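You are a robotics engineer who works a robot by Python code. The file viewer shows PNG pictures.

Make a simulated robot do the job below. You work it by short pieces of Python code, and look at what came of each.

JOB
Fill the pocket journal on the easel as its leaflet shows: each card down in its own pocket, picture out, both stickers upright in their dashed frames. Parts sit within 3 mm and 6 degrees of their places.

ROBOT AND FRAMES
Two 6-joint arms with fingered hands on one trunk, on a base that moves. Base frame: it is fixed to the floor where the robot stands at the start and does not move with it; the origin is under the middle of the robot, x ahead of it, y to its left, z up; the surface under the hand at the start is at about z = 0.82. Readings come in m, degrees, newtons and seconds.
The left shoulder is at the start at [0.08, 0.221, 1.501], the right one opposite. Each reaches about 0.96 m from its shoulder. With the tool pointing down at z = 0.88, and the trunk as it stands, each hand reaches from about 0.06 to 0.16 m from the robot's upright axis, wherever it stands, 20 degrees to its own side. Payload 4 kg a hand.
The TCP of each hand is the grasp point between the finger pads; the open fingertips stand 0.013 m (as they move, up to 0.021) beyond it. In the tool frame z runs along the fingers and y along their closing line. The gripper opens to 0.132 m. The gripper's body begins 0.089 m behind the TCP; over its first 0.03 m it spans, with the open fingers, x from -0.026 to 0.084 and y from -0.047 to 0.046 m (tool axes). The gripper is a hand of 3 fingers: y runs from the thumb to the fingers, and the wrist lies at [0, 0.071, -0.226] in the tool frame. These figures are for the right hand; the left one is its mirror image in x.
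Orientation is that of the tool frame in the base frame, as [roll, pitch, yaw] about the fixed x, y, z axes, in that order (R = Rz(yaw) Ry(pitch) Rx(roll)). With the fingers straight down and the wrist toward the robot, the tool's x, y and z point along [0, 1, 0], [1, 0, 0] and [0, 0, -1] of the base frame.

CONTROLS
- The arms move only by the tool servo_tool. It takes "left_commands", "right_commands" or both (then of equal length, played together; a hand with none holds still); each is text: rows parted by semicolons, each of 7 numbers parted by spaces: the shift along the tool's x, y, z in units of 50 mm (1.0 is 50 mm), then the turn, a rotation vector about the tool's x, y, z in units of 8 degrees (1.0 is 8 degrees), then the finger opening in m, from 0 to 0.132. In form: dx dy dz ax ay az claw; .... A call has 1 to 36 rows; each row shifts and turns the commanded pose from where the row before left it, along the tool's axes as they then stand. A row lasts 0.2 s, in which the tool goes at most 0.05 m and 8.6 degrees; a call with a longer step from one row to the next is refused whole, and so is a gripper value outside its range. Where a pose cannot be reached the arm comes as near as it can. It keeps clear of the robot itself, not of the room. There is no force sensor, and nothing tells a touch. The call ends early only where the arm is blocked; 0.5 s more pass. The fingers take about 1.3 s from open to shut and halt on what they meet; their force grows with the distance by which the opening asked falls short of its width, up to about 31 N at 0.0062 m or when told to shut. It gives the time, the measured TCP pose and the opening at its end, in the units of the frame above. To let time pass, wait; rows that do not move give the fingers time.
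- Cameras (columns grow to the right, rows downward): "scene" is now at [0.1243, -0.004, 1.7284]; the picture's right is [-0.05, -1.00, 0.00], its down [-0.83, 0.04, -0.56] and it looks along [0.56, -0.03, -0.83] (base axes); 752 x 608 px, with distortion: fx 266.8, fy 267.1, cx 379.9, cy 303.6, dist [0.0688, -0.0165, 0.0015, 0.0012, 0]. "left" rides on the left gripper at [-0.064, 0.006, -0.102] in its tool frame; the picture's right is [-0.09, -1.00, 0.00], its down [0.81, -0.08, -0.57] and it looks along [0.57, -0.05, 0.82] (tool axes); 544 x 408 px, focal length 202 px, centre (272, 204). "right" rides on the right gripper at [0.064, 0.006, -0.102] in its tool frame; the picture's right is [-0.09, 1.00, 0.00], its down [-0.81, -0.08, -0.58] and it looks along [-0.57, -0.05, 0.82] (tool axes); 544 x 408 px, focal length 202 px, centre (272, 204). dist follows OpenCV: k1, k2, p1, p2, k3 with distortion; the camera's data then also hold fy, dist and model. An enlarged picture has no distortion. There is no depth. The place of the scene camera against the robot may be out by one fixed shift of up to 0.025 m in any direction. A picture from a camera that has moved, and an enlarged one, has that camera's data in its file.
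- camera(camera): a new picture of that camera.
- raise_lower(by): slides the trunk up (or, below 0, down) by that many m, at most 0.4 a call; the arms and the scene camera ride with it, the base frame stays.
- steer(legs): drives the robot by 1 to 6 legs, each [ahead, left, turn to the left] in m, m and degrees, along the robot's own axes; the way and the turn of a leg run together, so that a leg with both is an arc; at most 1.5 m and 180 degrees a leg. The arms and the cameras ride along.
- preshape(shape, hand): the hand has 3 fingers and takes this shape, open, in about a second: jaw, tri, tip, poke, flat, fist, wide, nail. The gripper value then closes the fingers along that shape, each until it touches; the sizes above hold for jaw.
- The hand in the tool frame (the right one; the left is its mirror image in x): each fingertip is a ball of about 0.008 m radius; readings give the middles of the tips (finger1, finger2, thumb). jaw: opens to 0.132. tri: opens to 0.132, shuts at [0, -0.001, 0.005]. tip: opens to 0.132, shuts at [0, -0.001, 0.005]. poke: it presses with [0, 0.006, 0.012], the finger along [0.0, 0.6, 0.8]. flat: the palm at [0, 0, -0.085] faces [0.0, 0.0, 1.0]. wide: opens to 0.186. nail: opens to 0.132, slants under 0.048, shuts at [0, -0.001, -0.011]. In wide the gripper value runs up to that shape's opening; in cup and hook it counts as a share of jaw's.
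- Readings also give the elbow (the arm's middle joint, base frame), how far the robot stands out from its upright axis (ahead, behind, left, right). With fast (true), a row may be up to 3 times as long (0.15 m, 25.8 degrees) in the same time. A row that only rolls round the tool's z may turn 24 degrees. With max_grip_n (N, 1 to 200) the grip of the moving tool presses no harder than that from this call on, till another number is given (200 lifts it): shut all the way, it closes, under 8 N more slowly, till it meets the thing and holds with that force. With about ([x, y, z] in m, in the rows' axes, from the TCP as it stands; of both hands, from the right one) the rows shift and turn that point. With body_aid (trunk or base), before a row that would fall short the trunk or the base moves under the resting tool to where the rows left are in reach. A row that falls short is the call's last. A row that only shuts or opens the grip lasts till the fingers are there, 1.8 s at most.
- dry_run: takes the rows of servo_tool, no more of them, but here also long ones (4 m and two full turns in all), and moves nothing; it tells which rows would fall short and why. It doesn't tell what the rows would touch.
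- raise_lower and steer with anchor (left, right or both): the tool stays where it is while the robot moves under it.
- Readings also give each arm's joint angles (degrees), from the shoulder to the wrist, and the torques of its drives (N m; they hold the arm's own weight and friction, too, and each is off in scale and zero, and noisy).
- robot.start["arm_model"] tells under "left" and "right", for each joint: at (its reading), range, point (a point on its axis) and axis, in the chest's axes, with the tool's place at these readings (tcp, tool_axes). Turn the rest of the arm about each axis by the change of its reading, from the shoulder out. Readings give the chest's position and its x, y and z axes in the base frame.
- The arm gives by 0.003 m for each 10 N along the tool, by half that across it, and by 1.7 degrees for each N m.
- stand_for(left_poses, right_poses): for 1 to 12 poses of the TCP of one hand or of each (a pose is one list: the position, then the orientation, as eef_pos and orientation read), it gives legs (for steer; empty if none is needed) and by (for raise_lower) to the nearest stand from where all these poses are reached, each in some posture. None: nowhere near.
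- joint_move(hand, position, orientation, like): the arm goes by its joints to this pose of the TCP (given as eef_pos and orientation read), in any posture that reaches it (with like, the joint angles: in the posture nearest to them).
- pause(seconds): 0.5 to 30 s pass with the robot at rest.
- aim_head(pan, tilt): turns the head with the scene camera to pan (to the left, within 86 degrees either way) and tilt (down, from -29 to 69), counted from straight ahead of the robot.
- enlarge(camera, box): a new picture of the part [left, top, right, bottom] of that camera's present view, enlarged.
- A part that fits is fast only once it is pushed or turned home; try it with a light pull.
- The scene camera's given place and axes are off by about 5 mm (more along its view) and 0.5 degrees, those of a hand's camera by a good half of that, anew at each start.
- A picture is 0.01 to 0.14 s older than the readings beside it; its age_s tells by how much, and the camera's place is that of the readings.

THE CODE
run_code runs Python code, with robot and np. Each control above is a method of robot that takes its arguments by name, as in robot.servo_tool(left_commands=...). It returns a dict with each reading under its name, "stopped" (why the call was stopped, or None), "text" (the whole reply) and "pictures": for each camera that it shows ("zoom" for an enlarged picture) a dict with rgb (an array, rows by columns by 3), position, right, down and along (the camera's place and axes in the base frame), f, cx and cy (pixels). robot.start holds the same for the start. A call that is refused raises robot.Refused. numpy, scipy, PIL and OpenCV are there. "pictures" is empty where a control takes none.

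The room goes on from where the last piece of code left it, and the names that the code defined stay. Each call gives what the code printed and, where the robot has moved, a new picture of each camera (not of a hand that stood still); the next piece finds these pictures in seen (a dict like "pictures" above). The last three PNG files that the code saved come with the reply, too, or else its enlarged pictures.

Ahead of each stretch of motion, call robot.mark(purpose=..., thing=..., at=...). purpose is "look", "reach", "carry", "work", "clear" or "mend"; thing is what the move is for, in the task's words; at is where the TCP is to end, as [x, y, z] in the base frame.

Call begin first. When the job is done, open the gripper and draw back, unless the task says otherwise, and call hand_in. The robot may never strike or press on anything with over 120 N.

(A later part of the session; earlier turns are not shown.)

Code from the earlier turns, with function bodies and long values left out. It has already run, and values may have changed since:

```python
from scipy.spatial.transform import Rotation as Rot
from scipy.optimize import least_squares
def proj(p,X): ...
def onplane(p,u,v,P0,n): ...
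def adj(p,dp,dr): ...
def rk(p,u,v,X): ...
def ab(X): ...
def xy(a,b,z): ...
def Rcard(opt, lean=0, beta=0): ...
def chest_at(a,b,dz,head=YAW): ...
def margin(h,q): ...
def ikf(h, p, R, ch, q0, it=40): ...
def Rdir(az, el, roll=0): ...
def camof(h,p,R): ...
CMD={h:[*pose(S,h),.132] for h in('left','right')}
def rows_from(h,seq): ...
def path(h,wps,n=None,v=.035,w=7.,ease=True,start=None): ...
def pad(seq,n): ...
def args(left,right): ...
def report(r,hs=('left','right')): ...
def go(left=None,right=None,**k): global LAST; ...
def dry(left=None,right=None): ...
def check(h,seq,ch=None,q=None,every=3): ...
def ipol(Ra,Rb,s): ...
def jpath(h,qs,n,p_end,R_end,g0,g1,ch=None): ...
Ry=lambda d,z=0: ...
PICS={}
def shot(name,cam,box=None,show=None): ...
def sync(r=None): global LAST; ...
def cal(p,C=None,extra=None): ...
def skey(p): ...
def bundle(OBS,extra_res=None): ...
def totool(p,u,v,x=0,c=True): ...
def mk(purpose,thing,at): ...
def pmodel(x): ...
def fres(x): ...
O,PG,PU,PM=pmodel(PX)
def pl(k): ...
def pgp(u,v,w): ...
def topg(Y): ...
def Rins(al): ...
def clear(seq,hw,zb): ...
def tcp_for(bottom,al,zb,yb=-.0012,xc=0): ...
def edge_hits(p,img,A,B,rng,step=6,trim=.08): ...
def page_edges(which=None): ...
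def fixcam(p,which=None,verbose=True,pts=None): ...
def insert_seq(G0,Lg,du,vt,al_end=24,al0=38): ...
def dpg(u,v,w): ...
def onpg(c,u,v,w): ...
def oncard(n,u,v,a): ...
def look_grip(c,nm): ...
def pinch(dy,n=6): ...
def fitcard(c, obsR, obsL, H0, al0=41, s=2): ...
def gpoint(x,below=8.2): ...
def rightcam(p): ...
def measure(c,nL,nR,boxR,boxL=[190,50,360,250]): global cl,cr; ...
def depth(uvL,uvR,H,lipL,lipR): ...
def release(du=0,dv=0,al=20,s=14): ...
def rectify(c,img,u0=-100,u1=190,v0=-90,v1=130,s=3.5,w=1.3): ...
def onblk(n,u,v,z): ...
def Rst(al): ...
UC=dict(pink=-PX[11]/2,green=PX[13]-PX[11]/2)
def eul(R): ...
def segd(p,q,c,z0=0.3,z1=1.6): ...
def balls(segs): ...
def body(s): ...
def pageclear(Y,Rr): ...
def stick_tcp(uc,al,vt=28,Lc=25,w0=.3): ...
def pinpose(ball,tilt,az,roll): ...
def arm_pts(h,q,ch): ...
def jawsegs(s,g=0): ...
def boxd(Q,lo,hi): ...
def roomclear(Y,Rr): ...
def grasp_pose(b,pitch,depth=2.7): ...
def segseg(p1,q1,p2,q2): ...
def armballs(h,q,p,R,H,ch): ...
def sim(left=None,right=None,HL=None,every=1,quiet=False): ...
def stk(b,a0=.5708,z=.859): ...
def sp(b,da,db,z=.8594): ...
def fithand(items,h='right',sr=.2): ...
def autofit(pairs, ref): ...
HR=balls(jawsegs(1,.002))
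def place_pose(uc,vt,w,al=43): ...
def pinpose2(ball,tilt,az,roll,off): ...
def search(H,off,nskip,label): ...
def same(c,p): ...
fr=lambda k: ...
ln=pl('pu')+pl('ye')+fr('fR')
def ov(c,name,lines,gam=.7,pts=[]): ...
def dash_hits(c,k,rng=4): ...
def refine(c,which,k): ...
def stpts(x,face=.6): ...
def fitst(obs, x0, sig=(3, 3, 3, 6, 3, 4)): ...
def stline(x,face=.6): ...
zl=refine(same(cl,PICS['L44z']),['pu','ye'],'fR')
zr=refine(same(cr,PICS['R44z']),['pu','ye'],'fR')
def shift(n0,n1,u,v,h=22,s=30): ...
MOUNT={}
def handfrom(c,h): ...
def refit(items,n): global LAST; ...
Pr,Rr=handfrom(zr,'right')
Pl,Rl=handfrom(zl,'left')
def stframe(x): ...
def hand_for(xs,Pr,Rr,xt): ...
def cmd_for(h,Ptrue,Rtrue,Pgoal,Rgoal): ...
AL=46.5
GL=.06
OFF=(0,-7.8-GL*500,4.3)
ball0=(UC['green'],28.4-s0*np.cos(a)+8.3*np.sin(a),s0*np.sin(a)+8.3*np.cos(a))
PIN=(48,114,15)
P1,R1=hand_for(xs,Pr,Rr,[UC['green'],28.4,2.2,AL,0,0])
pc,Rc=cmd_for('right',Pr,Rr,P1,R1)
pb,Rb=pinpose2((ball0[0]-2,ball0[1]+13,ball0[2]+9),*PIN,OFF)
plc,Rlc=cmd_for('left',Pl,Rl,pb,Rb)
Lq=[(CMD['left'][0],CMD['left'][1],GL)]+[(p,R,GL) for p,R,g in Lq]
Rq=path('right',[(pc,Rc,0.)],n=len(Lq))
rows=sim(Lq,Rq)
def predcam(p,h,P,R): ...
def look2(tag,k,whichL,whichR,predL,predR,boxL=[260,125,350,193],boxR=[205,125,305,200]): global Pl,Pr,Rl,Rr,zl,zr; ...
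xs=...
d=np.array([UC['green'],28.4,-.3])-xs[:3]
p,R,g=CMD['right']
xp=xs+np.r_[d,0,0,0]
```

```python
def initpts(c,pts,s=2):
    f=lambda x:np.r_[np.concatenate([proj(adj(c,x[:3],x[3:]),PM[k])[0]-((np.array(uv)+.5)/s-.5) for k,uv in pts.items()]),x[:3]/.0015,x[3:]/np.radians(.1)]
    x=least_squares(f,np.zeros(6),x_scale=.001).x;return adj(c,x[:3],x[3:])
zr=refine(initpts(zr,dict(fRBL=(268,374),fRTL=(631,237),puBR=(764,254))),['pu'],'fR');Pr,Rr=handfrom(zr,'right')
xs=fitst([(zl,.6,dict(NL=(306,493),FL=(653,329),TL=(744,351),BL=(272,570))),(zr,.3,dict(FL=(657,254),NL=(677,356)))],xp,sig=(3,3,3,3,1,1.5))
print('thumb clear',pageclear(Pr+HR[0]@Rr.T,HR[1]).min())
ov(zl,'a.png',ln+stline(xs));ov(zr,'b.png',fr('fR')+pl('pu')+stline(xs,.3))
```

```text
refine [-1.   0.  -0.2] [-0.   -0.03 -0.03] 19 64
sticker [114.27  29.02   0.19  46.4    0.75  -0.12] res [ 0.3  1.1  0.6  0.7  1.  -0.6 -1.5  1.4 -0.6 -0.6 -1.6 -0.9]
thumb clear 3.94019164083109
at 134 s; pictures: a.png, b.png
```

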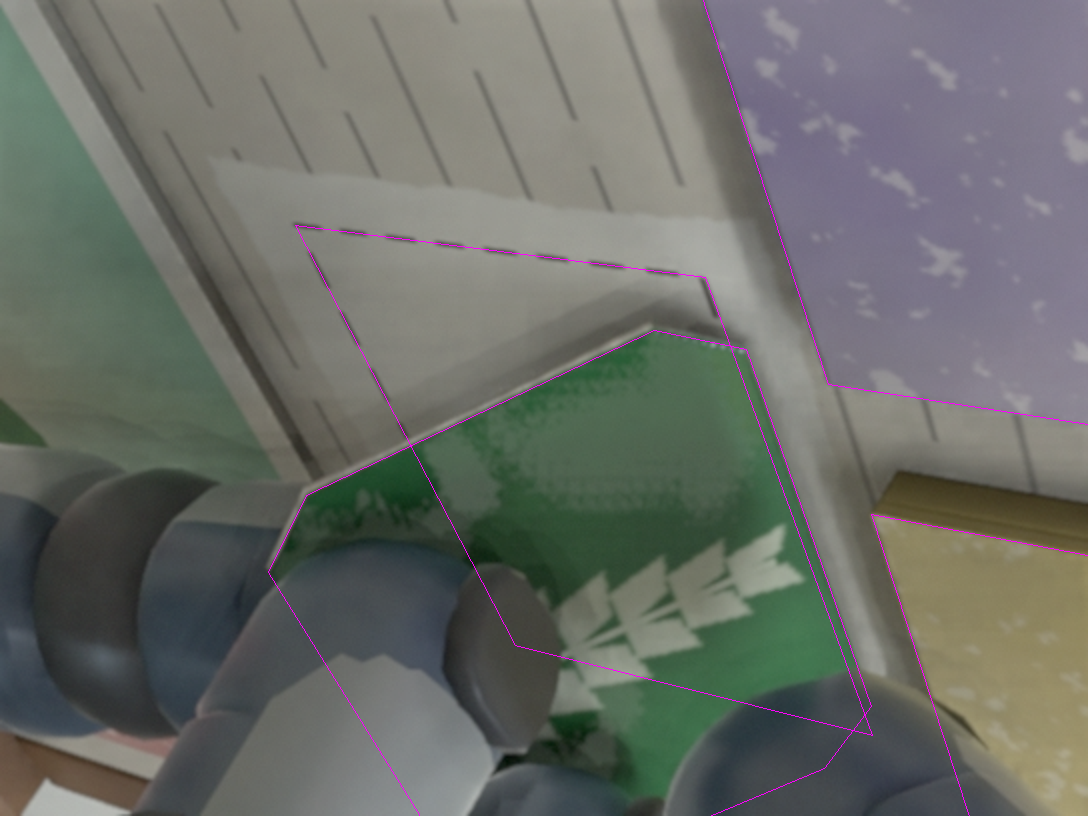

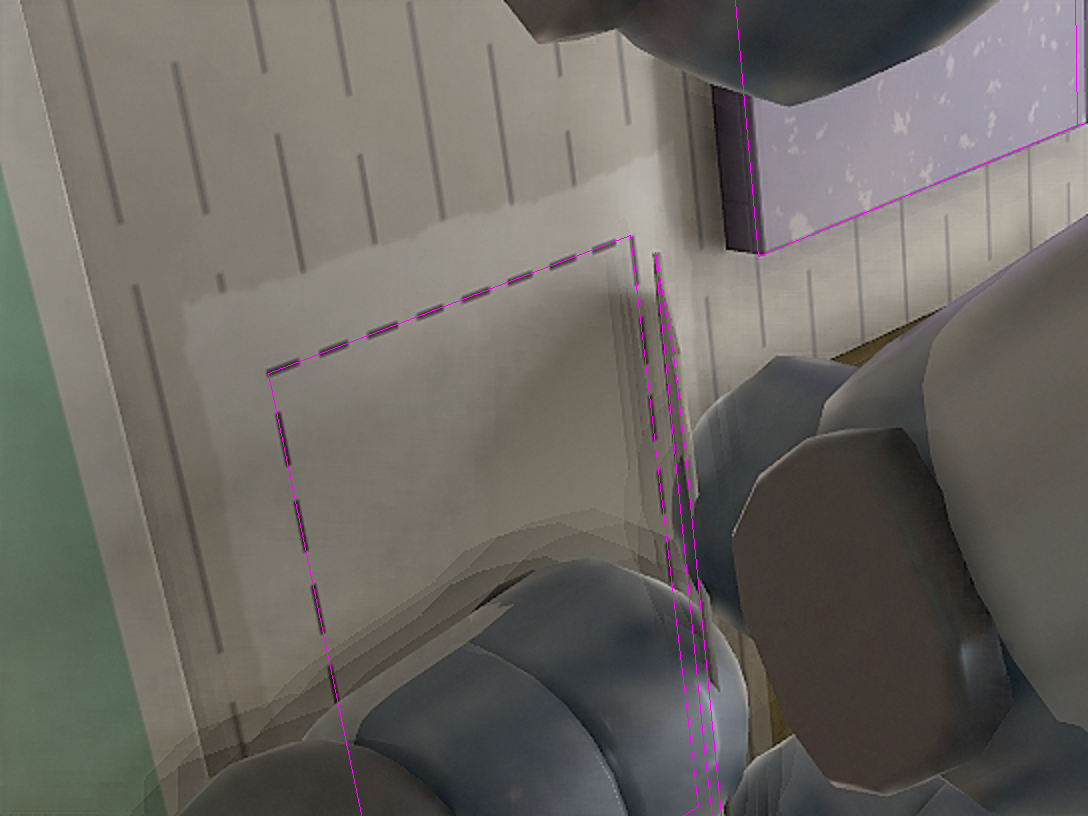

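```python
print(CMD)
print(xs,Pr,Rr,Pl,Rl,OFF,GL,PIN)
p=robot.camera(camera='scene');p=robot.camera(camera='left');p=robot.camera(camera='right')
from PIL import Image
for c in ['scene','left','right']:
    im=robot.camera(camera=c)['pictures'][c]['rgb']
    Image.fromarray(im).resize((im.shape[1]*2,im.shape[0]*2),Image.LANCZOS).save(f'{c}_now.png')
```

```text
{'left': [array([ 0.7501, -0.2114,  0.9705]), array([[-0.3005, -0.8955,  0.3285],
       [-0.9472,  0.2397, -0.2129],
       [ 0.1119, -0.3751, -0.9202]]), 0.06], 'right': [array([ 0.7719, -0.2267,  0.9554]), array([[-0.3821, -0.3017,  0.8735],
       [ 0.9239, -0.1042,  0.3682],
       [-0.0201,  0.9477,  0.3185]]), 0.0]}
[114.2724  29.0201   0.1873  46.3962   0.7462  -0.1223] [ 0.7711 -0.2281  0.9561] [[-0.3807 -0.298   0.8754]
 [ 0.9245 -0.1005  0.3678]
 [-0.0216  0.9493  0.3138]] [ 0.7506 -0.2118  0.9702] [[-0.2927 -0.899   0.3258]
 [-0.9495  0.2329 -0.2103]
 [ 0.1132 -0.3709 -0.9217]] (0, -37.8, 4.3) 0.06 (48, 114, 15)
at 134 s; pictures: scene_now.png, left_now.png, right_now.png
```

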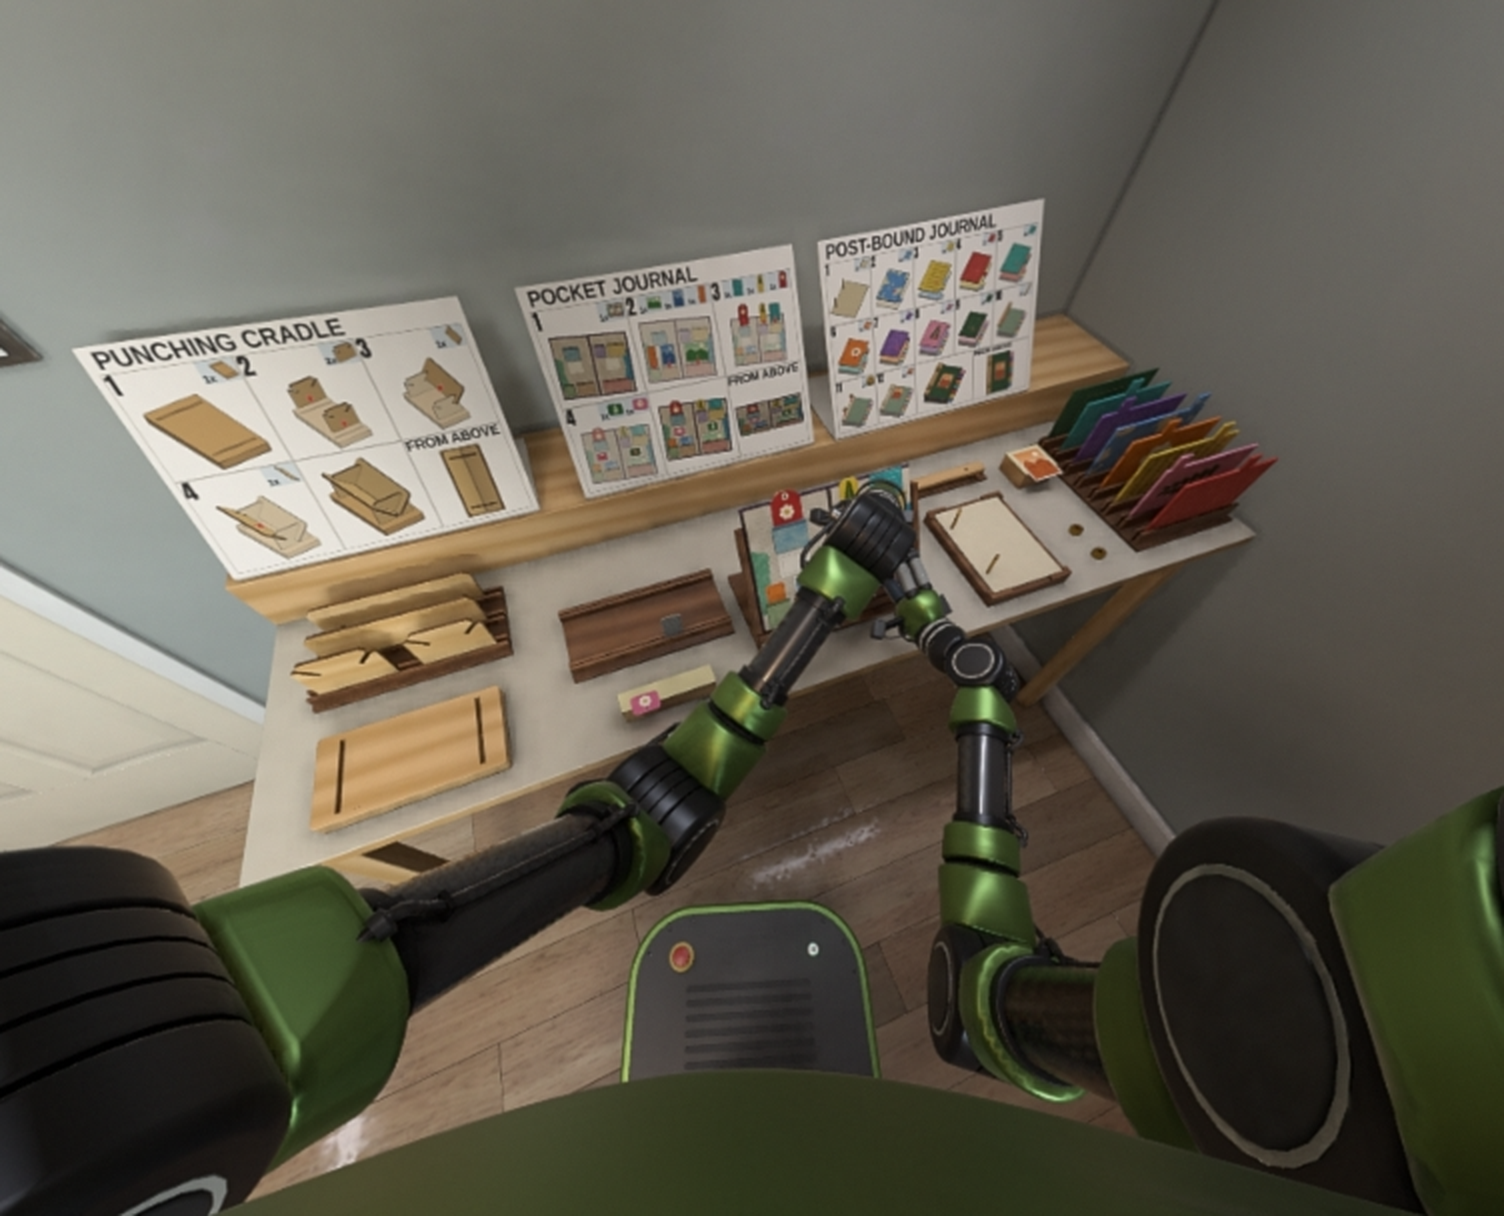

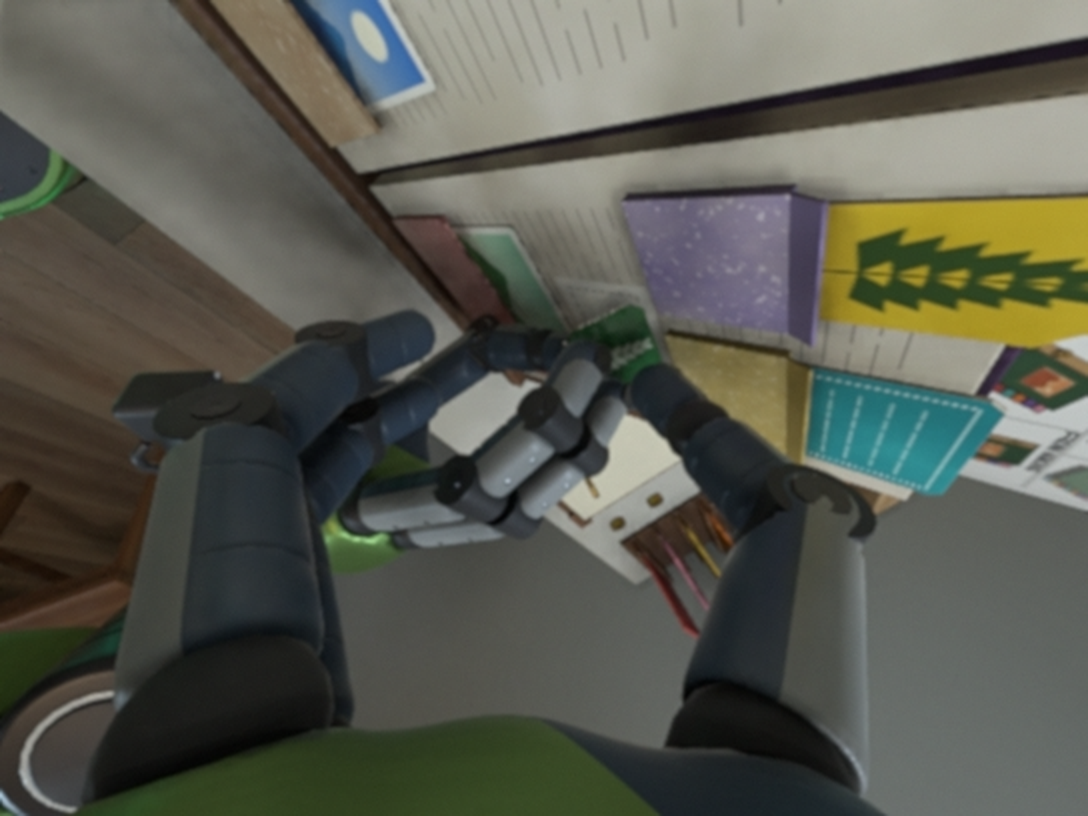

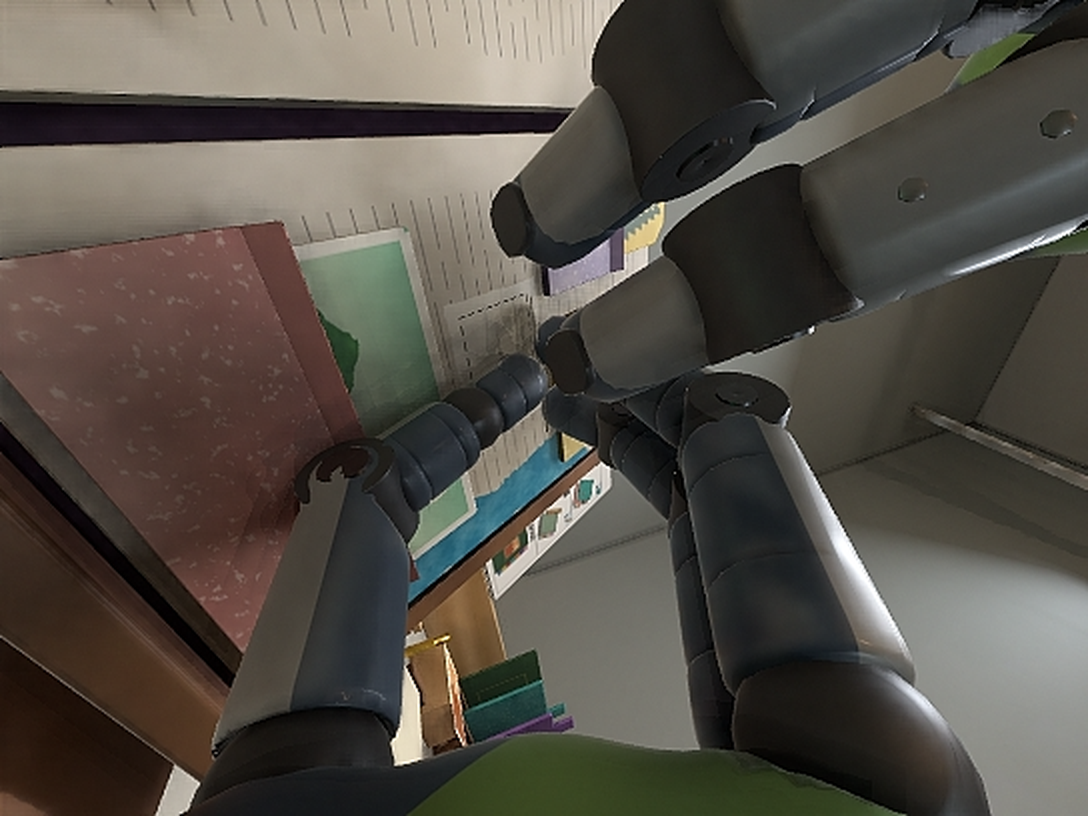

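```python
def lball(P=None,R=None):
    P=Pl if P is None else P; R=Rl if R is None else R
    return topg(P+R@np.array(OFF)/1000)
b0=lball();print(b0)
def contact(xs,s,pre=0.0):
    a=np.radians(xs[3]); 
    return np.array([xs[0], xs[1]-s*np.cos(a)+(8.6-pre)*np.sin(a), xs[2]+s*np.sin(a)+(8.6-pre)*np.cos(a)])
xs2=xs.copy();xs2[1]-=0.6;xs2[2]-=0.2
bt=contact(xs2,9,0.3);print(bt)
d=bt-b0
L=path('left',[(CMD['left'][0]+dpg(*d),CMD['left'][1],GL)],n=6)
R=path('right',[(CMD['right'][0]+dpg(0,-0.6,-0.2),CMD['right'][1],0)],n=6)
print(L[-1],R[-1])
sim(L,R)
print(robot.dry_run(**args(L,R))['text'][:400])
print(stpts(xs))
```

```text
[113.6459  39.36    20.0205]
[114.2724  28.2233  12.2287]
(array([ 0.7514, -0.2116,  0.957 ]), array([[-0.3005, -0.8955,  0.3285],
       [-0.9472,  0.2397, -0.2129],
       [ 0.1119, -0.3751, -0.9202]]), 0.06) (array([ 0.7718, -0.2268,  0.9548]), array([[-0.3821, -0.3017,  0.8735],
       [ 0.9239, -0.1042,  0.3682],
       [-0.0201,  0.9477,  0.3185]]), 0.0)
row, arm-arm, Lpage, Rpage, Rtable, Rblock, Lmargin, Rmargin, ikerr
[[  0   7   9   3  48 231  23  50   0]
 [  1   5   8   3  48 231  23  50   0]
 [  2   4   6   3  47 231  23  50   0]
 [  3   2   5   3  47 231  24  50   0]
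 [  4   2   5   3  47 231  24  50   0]
 [  5   2   5   3  47 231  24  50   0]]
min [  0.    1.6   4.5   2.5  47.1 230.7  22.9  49.8   0. ] ql [ -43.   28.    0.   85.  -23.  -55. -148.] qr [ 16.  -5.   0.  97.  55. -44. -63.]
every row is in reach
left fingertips at the last pose, as now bent (base frame): [[0.722, -0.191, 0.938], [0.715, -0.214, 0.94], [0.787, -0.221, 0.969]]
right fingertips at the last pose, as now bent (base frame): [[0.769, -0.214, 0.962], [0.778, -0.237, 0.962], [0.777, -0.225, 0.948]]
{'NL': array([ 0.769 , -0.2067,  0.9566]), 'FL': array([ 0.7875, -0.2006,  0.9613]), 'TL': array([ 0.7925, -0.2032,  0.9622]), 'TR': array([ 0.8025, -0.2336,  0.9618]), 'FR': array([ 0.8001, -0.2386,  0.9608]), 'NR': array([ 0.7816, -0.2447,  0.9561]), 'BL': array([ 0.7666, -0.2117,  0.9556]), 'BR': array([ 0.7766, -0.2421,  0.9552]), 'BM': array([ 0.7716, -0.2269,  0.9554])}
at 134 s; pictures: scene
```

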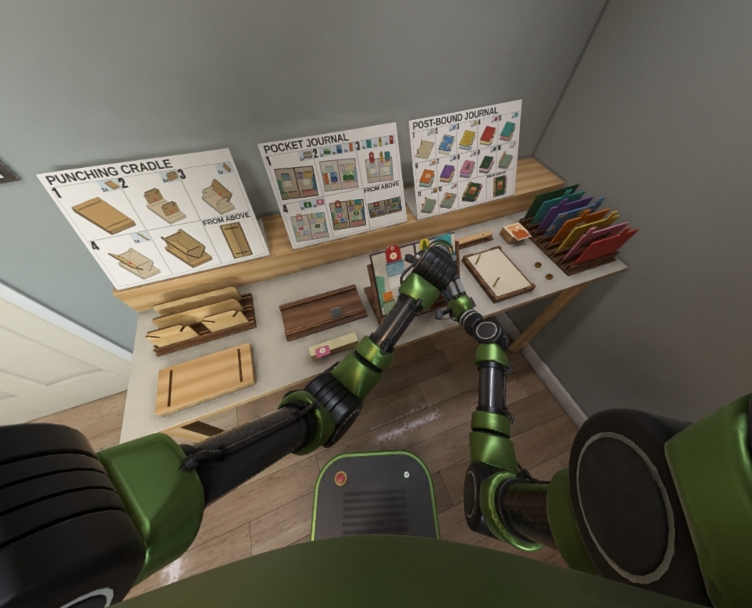

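```python
mk('work','green fern sticker',L[-1][0])
r=go(left=L,right=R)
Plp=Pl+dpg(*d); Prp=Pr+dpg(0,-0.6,-0.2)
import inspect
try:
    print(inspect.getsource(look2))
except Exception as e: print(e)
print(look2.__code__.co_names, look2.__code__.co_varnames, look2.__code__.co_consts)
```

```text
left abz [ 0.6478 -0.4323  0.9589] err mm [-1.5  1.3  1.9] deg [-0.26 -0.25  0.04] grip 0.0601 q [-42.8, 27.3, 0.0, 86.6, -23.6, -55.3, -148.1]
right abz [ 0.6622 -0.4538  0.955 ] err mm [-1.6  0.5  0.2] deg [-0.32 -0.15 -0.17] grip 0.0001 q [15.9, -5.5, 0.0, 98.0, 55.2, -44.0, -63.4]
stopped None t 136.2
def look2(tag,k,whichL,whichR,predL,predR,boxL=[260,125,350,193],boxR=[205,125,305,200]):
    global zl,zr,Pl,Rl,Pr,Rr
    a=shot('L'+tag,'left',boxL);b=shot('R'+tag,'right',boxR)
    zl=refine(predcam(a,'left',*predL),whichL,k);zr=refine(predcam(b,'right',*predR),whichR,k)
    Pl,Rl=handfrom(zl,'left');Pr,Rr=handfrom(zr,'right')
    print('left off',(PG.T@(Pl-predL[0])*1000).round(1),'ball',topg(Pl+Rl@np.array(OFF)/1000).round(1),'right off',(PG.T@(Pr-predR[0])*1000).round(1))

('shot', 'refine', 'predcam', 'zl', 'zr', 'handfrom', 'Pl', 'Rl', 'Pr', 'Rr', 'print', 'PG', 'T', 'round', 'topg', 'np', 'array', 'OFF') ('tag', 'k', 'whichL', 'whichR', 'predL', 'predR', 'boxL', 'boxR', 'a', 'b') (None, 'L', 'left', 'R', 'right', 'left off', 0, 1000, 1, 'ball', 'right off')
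at 136 s; pictures: scene, left
```

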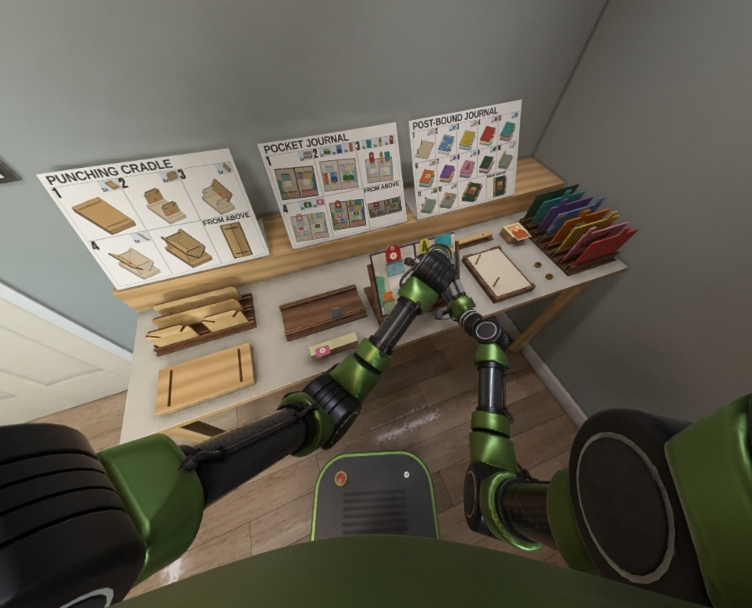

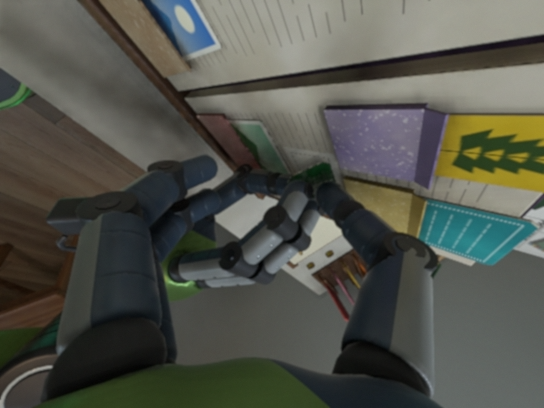

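```python
look2('g5','fR',['pu','ye','pk'],['pu','pk'],(Plp,Rl),(Prp,Rr))
def circ(c,Q,rad=8):
    X=pgp(*Q);d=X-c['position'];d/=np.linalg.norm(d);e1=np.cross(d,[0,0,1]);e1/=np.linalg.norm(e1);e2=np.cross(d,e1)
    return [[X+rad/1000*(np.cos(t)*e1+np.sin(t)*e2) for t in np.linspace(0,2*np.pi,25)]]
print(fr('fR') if False else '')
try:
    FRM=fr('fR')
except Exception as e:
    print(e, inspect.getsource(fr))
ov(zl,'a.png',stline(xs2)+circ(zl,lball())+FRM)
ov(zr,'b.png',stline(xs2,0)+circ(zr,lball())+FRM)
ov(zl,'c.png',[])
```

```text
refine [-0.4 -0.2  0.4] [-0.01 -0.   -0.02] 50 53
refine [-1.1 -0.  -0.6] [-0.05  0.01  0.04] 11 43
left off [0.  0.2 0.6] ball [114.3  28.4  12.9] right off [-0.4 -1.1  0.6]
at 136 s; pictures: a.png, b.png, c.png
```

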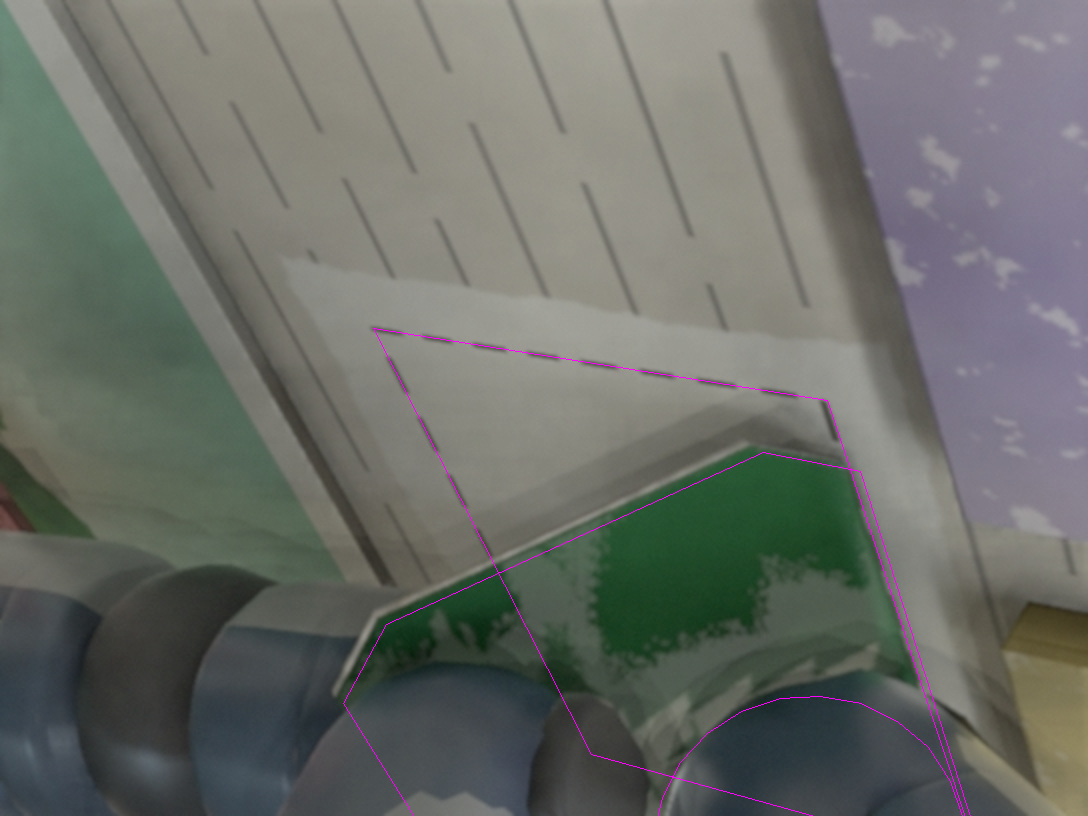

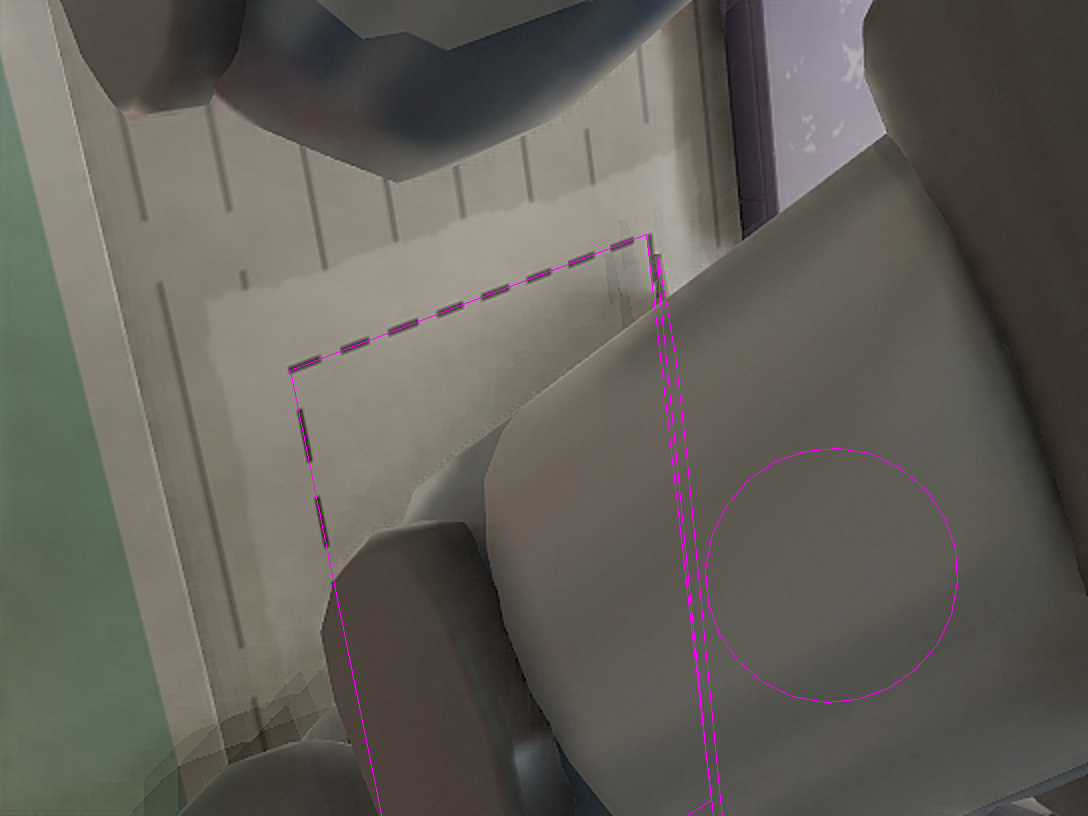

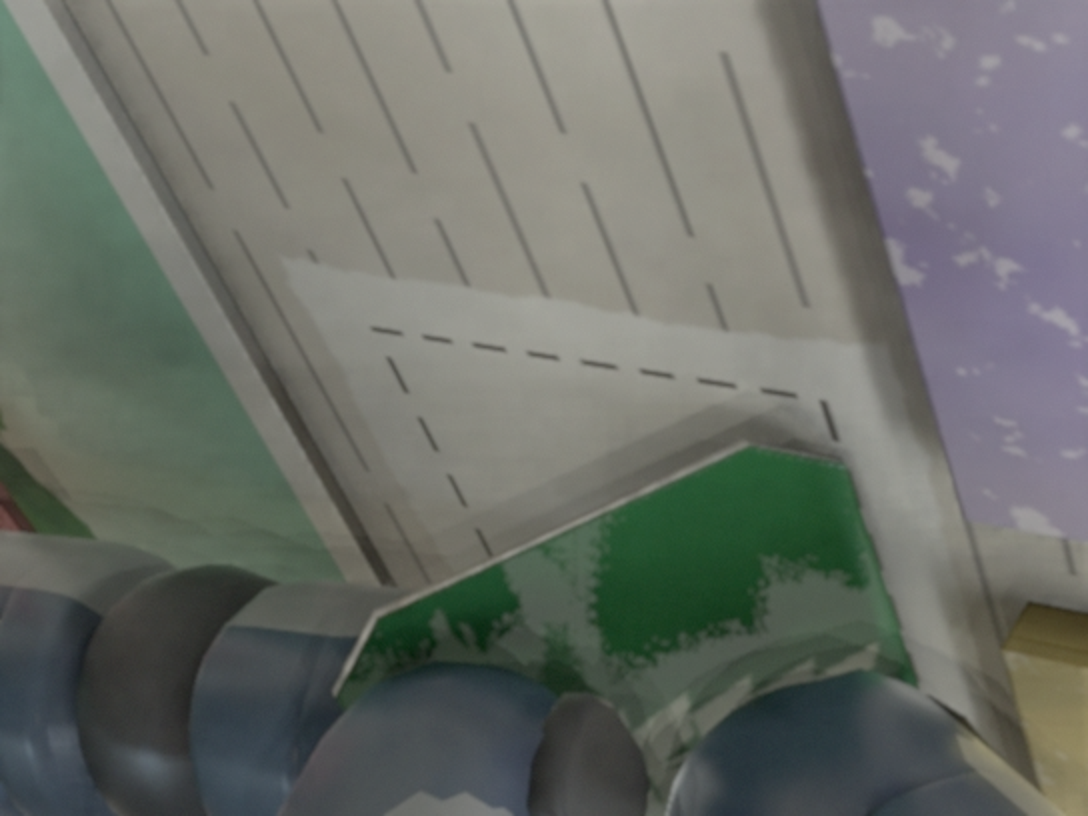

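```python
xs3=fitst([(zl,.6,dict(FL=(751,447),TL=(847,466),NL=(378,617),BL=(340,697)))],xs2,sig=(.5,1,.5,1.5,.7,.7))
print('contact ball for this pose',contact(xs3,9), 'ball',lball())
a=np.radians(xs3[3]);nrm=np.array([0,np.sin(a),np.cos(a)]);print('gap',(lball()-xs3[:3])@nrm-8.6)
# right thumb ball + fingers in page coords
for o in [(0,-7.8,4.3),(12,7.5,5),(-12,7.5,5)]: print(topg(Pr+Rr@np.array(o)/1000))
print({k:topg(v).round(1) for k,v in stpts(xs3,0).items()})
z=shot('Lg5b','left',[270,150,380,232]); z=same(zl,z)
print(z['f'],z['cx'],z['cy'],zl['f'],zl['cx'],zl['cy'], z['right'],PICS['Lg5b']['right'],PICS['Lg5']['right'])
ov(z,'a.png',stline(xs3)+circ(z,lball()),gam=.5)
```

```text
sticker [114.58  27.64  -0.5   46.1    0.35   0.33] res [ 0.2 -0.1  0.7 -0.2  0.3  0.5 -1.4 -0.1]
contact ball for this pose [114.5795  27.5941  11.9463] ball [114.3281  28.3754  12.8581]
gap 1.1951897197146586
[114.4454   6.622   13.7023]
[102.4509  16.6568  25.2788]
[126.3819  17.9892  24.0408]
{'NL': array([94.7, 11. , 17. ]), 'FL': array([94.6, 24.9,  2.5]), 'TL': array([98.6, 27.6, -0.4]), 'TR': array([130.6,  27.6,  -0.6]), 'FR': array([134.6,  24.9,   2.2]), 'NR': array([134.7,  11. ,  16.6]), 'BL': array([98.7,  8.2, 19.8]), 'BR': array([130.7,   8.2,  19.5]), 'BM': array([114.7,   8.2,  19.7])}
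997.8 9.9 268.3 1210.5 74.0 474.0 [ 0.9222 -0.1517  0.3558] [ 0.9175 -0.1506  0.368 ] [ 0.9175 -0.1506  0.368 ]
at 136 s; pictures: a.png
```

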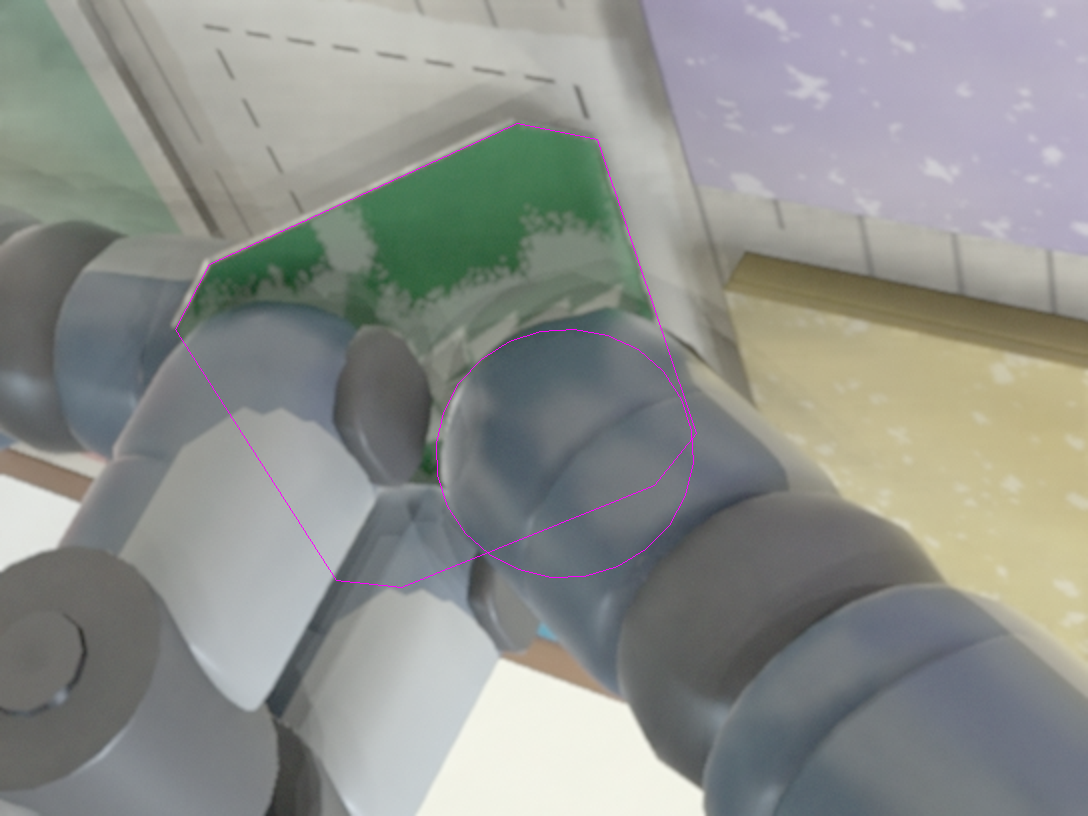

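```python
TH=np.array([0,-7.8,4.3])/1000
Uax=PG[:,0]
def rpose(P,R,vb,wb,rot,g):
    """true right pose with thumb ball at (u same, vb, wb), hand steeper by rot"""
    u0=topg(P+R@TH)[0]
    R2=Rot.from_rotvec(-Uax*np.radians(rot)).as_matrix()@R
    return pgp(u0,vb,wb)-R2@(TH-np.array([0,g/2,0])),R2
def rclear(P,R,g):
    Y,rad=balls(jawsegs(1,g))
    return Y,rad
Y,rad=balls(jawsegs(1,0));print(np.array(Y).shape,np.array(Y)[:2],rad[:2])
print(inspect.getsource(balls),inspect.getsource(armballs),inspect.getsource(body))
print(np.degrees(np.arcsin(-(PG.T@Rr[:,2])[2])), np.degrees(np.arcsin(-(PG.T@rpose(Pr,Rr,5,12,5,0)[1][:,2])[2])))
```

```text
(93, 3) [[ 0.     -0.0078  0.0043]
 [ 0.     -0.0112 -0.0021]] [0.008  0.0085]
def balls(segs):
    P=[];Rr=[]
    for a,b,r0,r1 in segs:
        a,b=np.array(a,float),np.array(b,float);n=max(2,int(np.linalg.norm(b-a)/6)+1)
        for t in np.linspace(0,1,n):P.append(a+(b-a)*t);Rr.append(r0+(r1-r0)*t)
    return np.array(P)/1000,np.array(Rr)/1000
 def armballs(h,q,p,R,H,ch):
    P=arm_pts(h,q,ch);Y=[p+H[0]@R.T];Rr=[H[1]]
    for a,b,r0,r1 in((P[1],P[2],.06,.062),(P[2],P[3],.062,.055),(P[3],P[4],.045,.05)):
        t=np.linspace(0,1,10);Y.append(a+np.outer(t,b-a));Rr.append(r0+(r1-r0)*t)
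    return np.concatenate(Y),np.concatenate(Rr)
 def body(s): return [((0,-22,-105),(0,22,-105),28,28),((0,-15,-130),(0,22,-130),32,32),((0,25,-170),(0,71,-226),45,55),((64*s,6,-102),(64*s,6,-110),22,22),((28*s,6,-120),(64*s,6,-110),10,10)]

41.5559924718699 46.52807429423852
at 136 s; pictures: none, as the robot has not moved
```

```python
def hb(P,R,g,s):
    Y,rad=balls(jawsegs(s,g));return P+Y@R.T,rad
def leftpose(ball): return Pl+dpg(*(np.array(ball)-lball())),Rl
def clr(Pr_,Rr_,g,ball):
    Y,ra=hb(Pr_,Rr_,g,1);Yl,rl=hb(*leftpose(ball),GL,-1)
    d=(np.linalg.norm(Y[:,None]-Yl[None],axis=2)-ra[:,None]-rl[None])*1000
    return pageclear(Y,ra)[1:].min().round(1),d.min().round(1),pageclear(Yl,rl)[1:].min().round(1)
def noslip(al,s0=9,al0=46,pre=0,vt=27.9):
    s=s0-8*np.radians(al0-al);a=np.radians(al)
    return np.array([114.3,vt-s*np.cos(a)+(8.6-pre)*np.sin(a),s*np.sin(a)+(8.6-pre)*np.cos(a)])
def stang(vb,wb,vt=27.9,Ls=28):
    # sticker angle resting on thumb ball
    d=np.hypot(vt-vb,wb);th=np.arctan2(wb,vt-vb)
    if d>=Ls+8: return 0
    if d*d-64<=Ls*Ls: return np.degrees(th+np.arcsin(8/d))
    return np.degrees(th+np.arccos((d*d+Ls*Ls-64)/(2*d*Ls)))
print(clr(Pr,Rr,0,lball()))
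for vb,wb,rot,g in [(6.6,13.7,0,0),(4.9,11.9,0,.005),(4.9,11.9,2,.005),(2,11,3,.005),(2,11,5,.005),(-1,11,5,.005),(-1,11,7,.005),(-4,11,7,.005),(-4,11,9,.005),(-7,11,9,.005),(-7,11.5,9,.005),(-7,12,7,.005),(-10,12,9,.005),(-10,13,7,.005)]:
    P_,R_=rpose(Pr,Rr,vb,wb,rot,g);al=stang(vb,wb);b=noslip(al,pre=.8)
    print((vb,wb,rot,g),'al %.1f'%al,b.round(1),clr(P_,R_,g,b))
```

```text
(np.float64(4.8), np.float64(3.4), np.float64(4.8))
(6.6, 13.7, 0, 0) al 51.2 [114.3  27.9  12.5] (np.float64(4.8), np.float64(3.4), np.float64(4.5))
(4.9, 11.9, 0, 0.005) al 45.4 [114.3  27.2  11.8] (np.float64(3.6), np.float64(4.1), np.float64(4.0))
(4.9, 11.9, 2, 0.005) al 45.4 [114.3  27.2  11.8] (np.float64(5.0), np.float64(3.6), np.float64(4.0))
(2, 11, 3, 0.005) al 39.5 [114.3  26.6  11.2] (np.float64(4.6), np.float64(4.1), np.float64(3.5))
(2, 11, 5, 0.005) al 39.5 [114.3  26.6  11.2] (np.float64(4.9), np.float64(3.5), np.float64(3.5))
(-1, 11, 5, 0.005) al 35.4 [114.3  26.3  10.7] (np.float64(4.9), np.float64(5.1), np.float64(3.2))
(-1, 11, 7, 0.005) al 35.4 [114.3  26.3  10.7] (np.float64(5.2), np.float64(4.5), np.float64(3.2))
(-4, 11, 7, 0.005) al 29.4 [114.3  25.9  10.1] (np.float64(5.2), np.float64(6.4), np.float64(2.8))
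(-4, 11, 9, 0.005) al 29.4 [114.3  25.9  10.1] (np.float64(5.4), np.float64(5.8), np.float64(2.8))
(-7, 11, 9, 0.005) al 0.0 [114.3  25.3   7.8] (np.float64(5.4), np.float64(8.7), np.float64(1.0))
(-7, 11.5, 9, 0.005) al 0.0 [114.3  25.3   7.8] (np.float64(5.9), np.float64(9.0), np.float64(1.0))
(-7, 12, 7, 0.005) al 0.0 [114.3  25.3   7.8] (np.float64(6.2), np.float64(9.9), np.float64(1.0))
(-10, 12, 9, 0.005) al 0.0 [114.3  25.3   7.8] (np.float64(6.4), np.float64(11.2), np.float64(1.0))
(-10, 13, 7, 0.005) al 0.0 [114.3  25.3   7.8] (np.float64(7.0), np.float64(12.5), np.float64(1.0))
at 136 s; pictures: none, as the robot has not moved
```

```python
def lcmd(ball,b0=None): 
    return (LB[0]+dpg(*(np.array(ball)-LB[1])),CMD['left'][1],GL)
LB=(CMD['left'][0].copy(),lball()-np.array([0,.1,.3]))
RB=(CMD['right'][0].copy(),CMD['right'][1].copy(),Pr+dpg(0,.4,-.2),Rr.copy())
def rcmd(vb,wb,rot,g):
    P_,R_=rpose(RB[2],RB[3],vb,wb,rot,g)
    return (RB[0]+(P_-RB[2]),R_@RB[3].T@RB[1],g)
t0=topg(RB[2]+RB[3]@(TH-np.array([0,.0025,0])));print(t0)
r0=tuple(CMD['right'])
L=[lcmd((114.3,27.7,12.2)),lcmd(noslip(46,pre=.8))]+[lcmd(noslip(46,pre=.9))]*3
R=[r0]*3+[(r0[0],r0[1],.005)]*2
for vb,wb,rot in [(4.2,11.5,.8),(3,11.2,2),(1.5,11,3.3),(0,11,4.5),(-1,11,5)]:
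    R.append(rcmd(vb,wb,rot,.005));L.append(lcmd(noslip(stang(vb,wb),pre=1.0)))
sim(L,R)
print([ (PG.T@(x[0]-r0[0])*1000).round(1) for x in R])
mk('work','green fern sticker',L[-1][0])
r=go(left=L,right=R)
Plp=Pl+(L[-1][0]-LB[0]);Prp,Rrp=rpose(RB[2],RB[3],-1,11,5,.005)
look2('g6','fR',['pu','ye','pk'],['pu','pk'],(Plp,Rl),(Prp,Rrp),boxL=[260,130,370,212])
xp=xs3.copy();xp[3]=35;xp[1]=27.9;xp[2]=0
ov(zl,'a.png',stline(xp)+circ(zl,lball())+FRM,gam=.6)
ov(zr,'b.png',stline(xp,0)+FRM)
```

```text
[114.4414   5.3586  11.6359]
row, arm-arm, Lpage, Rpage, Rtable, Rblock, Lmargin, Rmargin, ikerr
[[  0   2   5   3  47 231  24  50   0]
 [  1   1   4   3  47 231  24  50   0]
 [  2   1   4   3  47 231  24  50   0]
 [  3   2   4   1  47 231  24  50   0]
 [  4   2   4   1  47 231  24  50   0]
 [  5   2   4   2  48 231  24  50   0]
 [  6   2   4   1  49 231  24  49   0]
 [  7   3   3   1  51 232  24  48   0]
 [  8   3   3   1  52 232  24  47   0]
 [  9   3   3   1  52 232  24  47   0]]
min [  0.    1.5   3.    1.2  47.1 230.7  23.8  47.2   0. ] ql [ -42.   28.    0.   85.  -23.  -54. -148.] qr [ 16.  -5.   0. 100.  47. -48. -56.]
[array([0., 0., 0.]), array([0., 0., 0.]), array([0., 0., 0.]), array([0., 0., 0.]), array([0., 0., 0.]), array([ 0. , -1. , -0.2]), array([ 0. , -2. , -0.6]), array([ 0. , -3.3, -0.9]), array([ 0. , -4.5, -1. ]), array([ 0. , -5.5, -1. ])]
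left abz [ 0.6499 -0.4333  0.9554] err mm [0.2 0.8 1.3] deg [-0.36 -0.22  0.04] grip 0.0593 q [-42.7, 27.4, 0.0, 86.0, -23.6, -54.8, -148.0]
right abz [ 0.6615 -0.4558  0.9507] err mm [ 0.2 -1.   1.2] deg [ 0.06 -0.2  -0.25] grip 0.0037 q [16.0, -5.7, 0.0, 100.7, 47.8, -48.2, -56.2]
stopped None t 139.1
refine [-0.5  0.2  0.7] [-0.03 -0.1   0.13] 68 57
refine [ 0.  -0.4  0.1] [ 0.01 -0.   -0.03] 0 9
left off [-0.2  0.7  0.5] ball [114.   27.   11.3] right off [ 0.4 -0.   0.1]
at 139 s; pictures: scene, right, a.png, b.png
```

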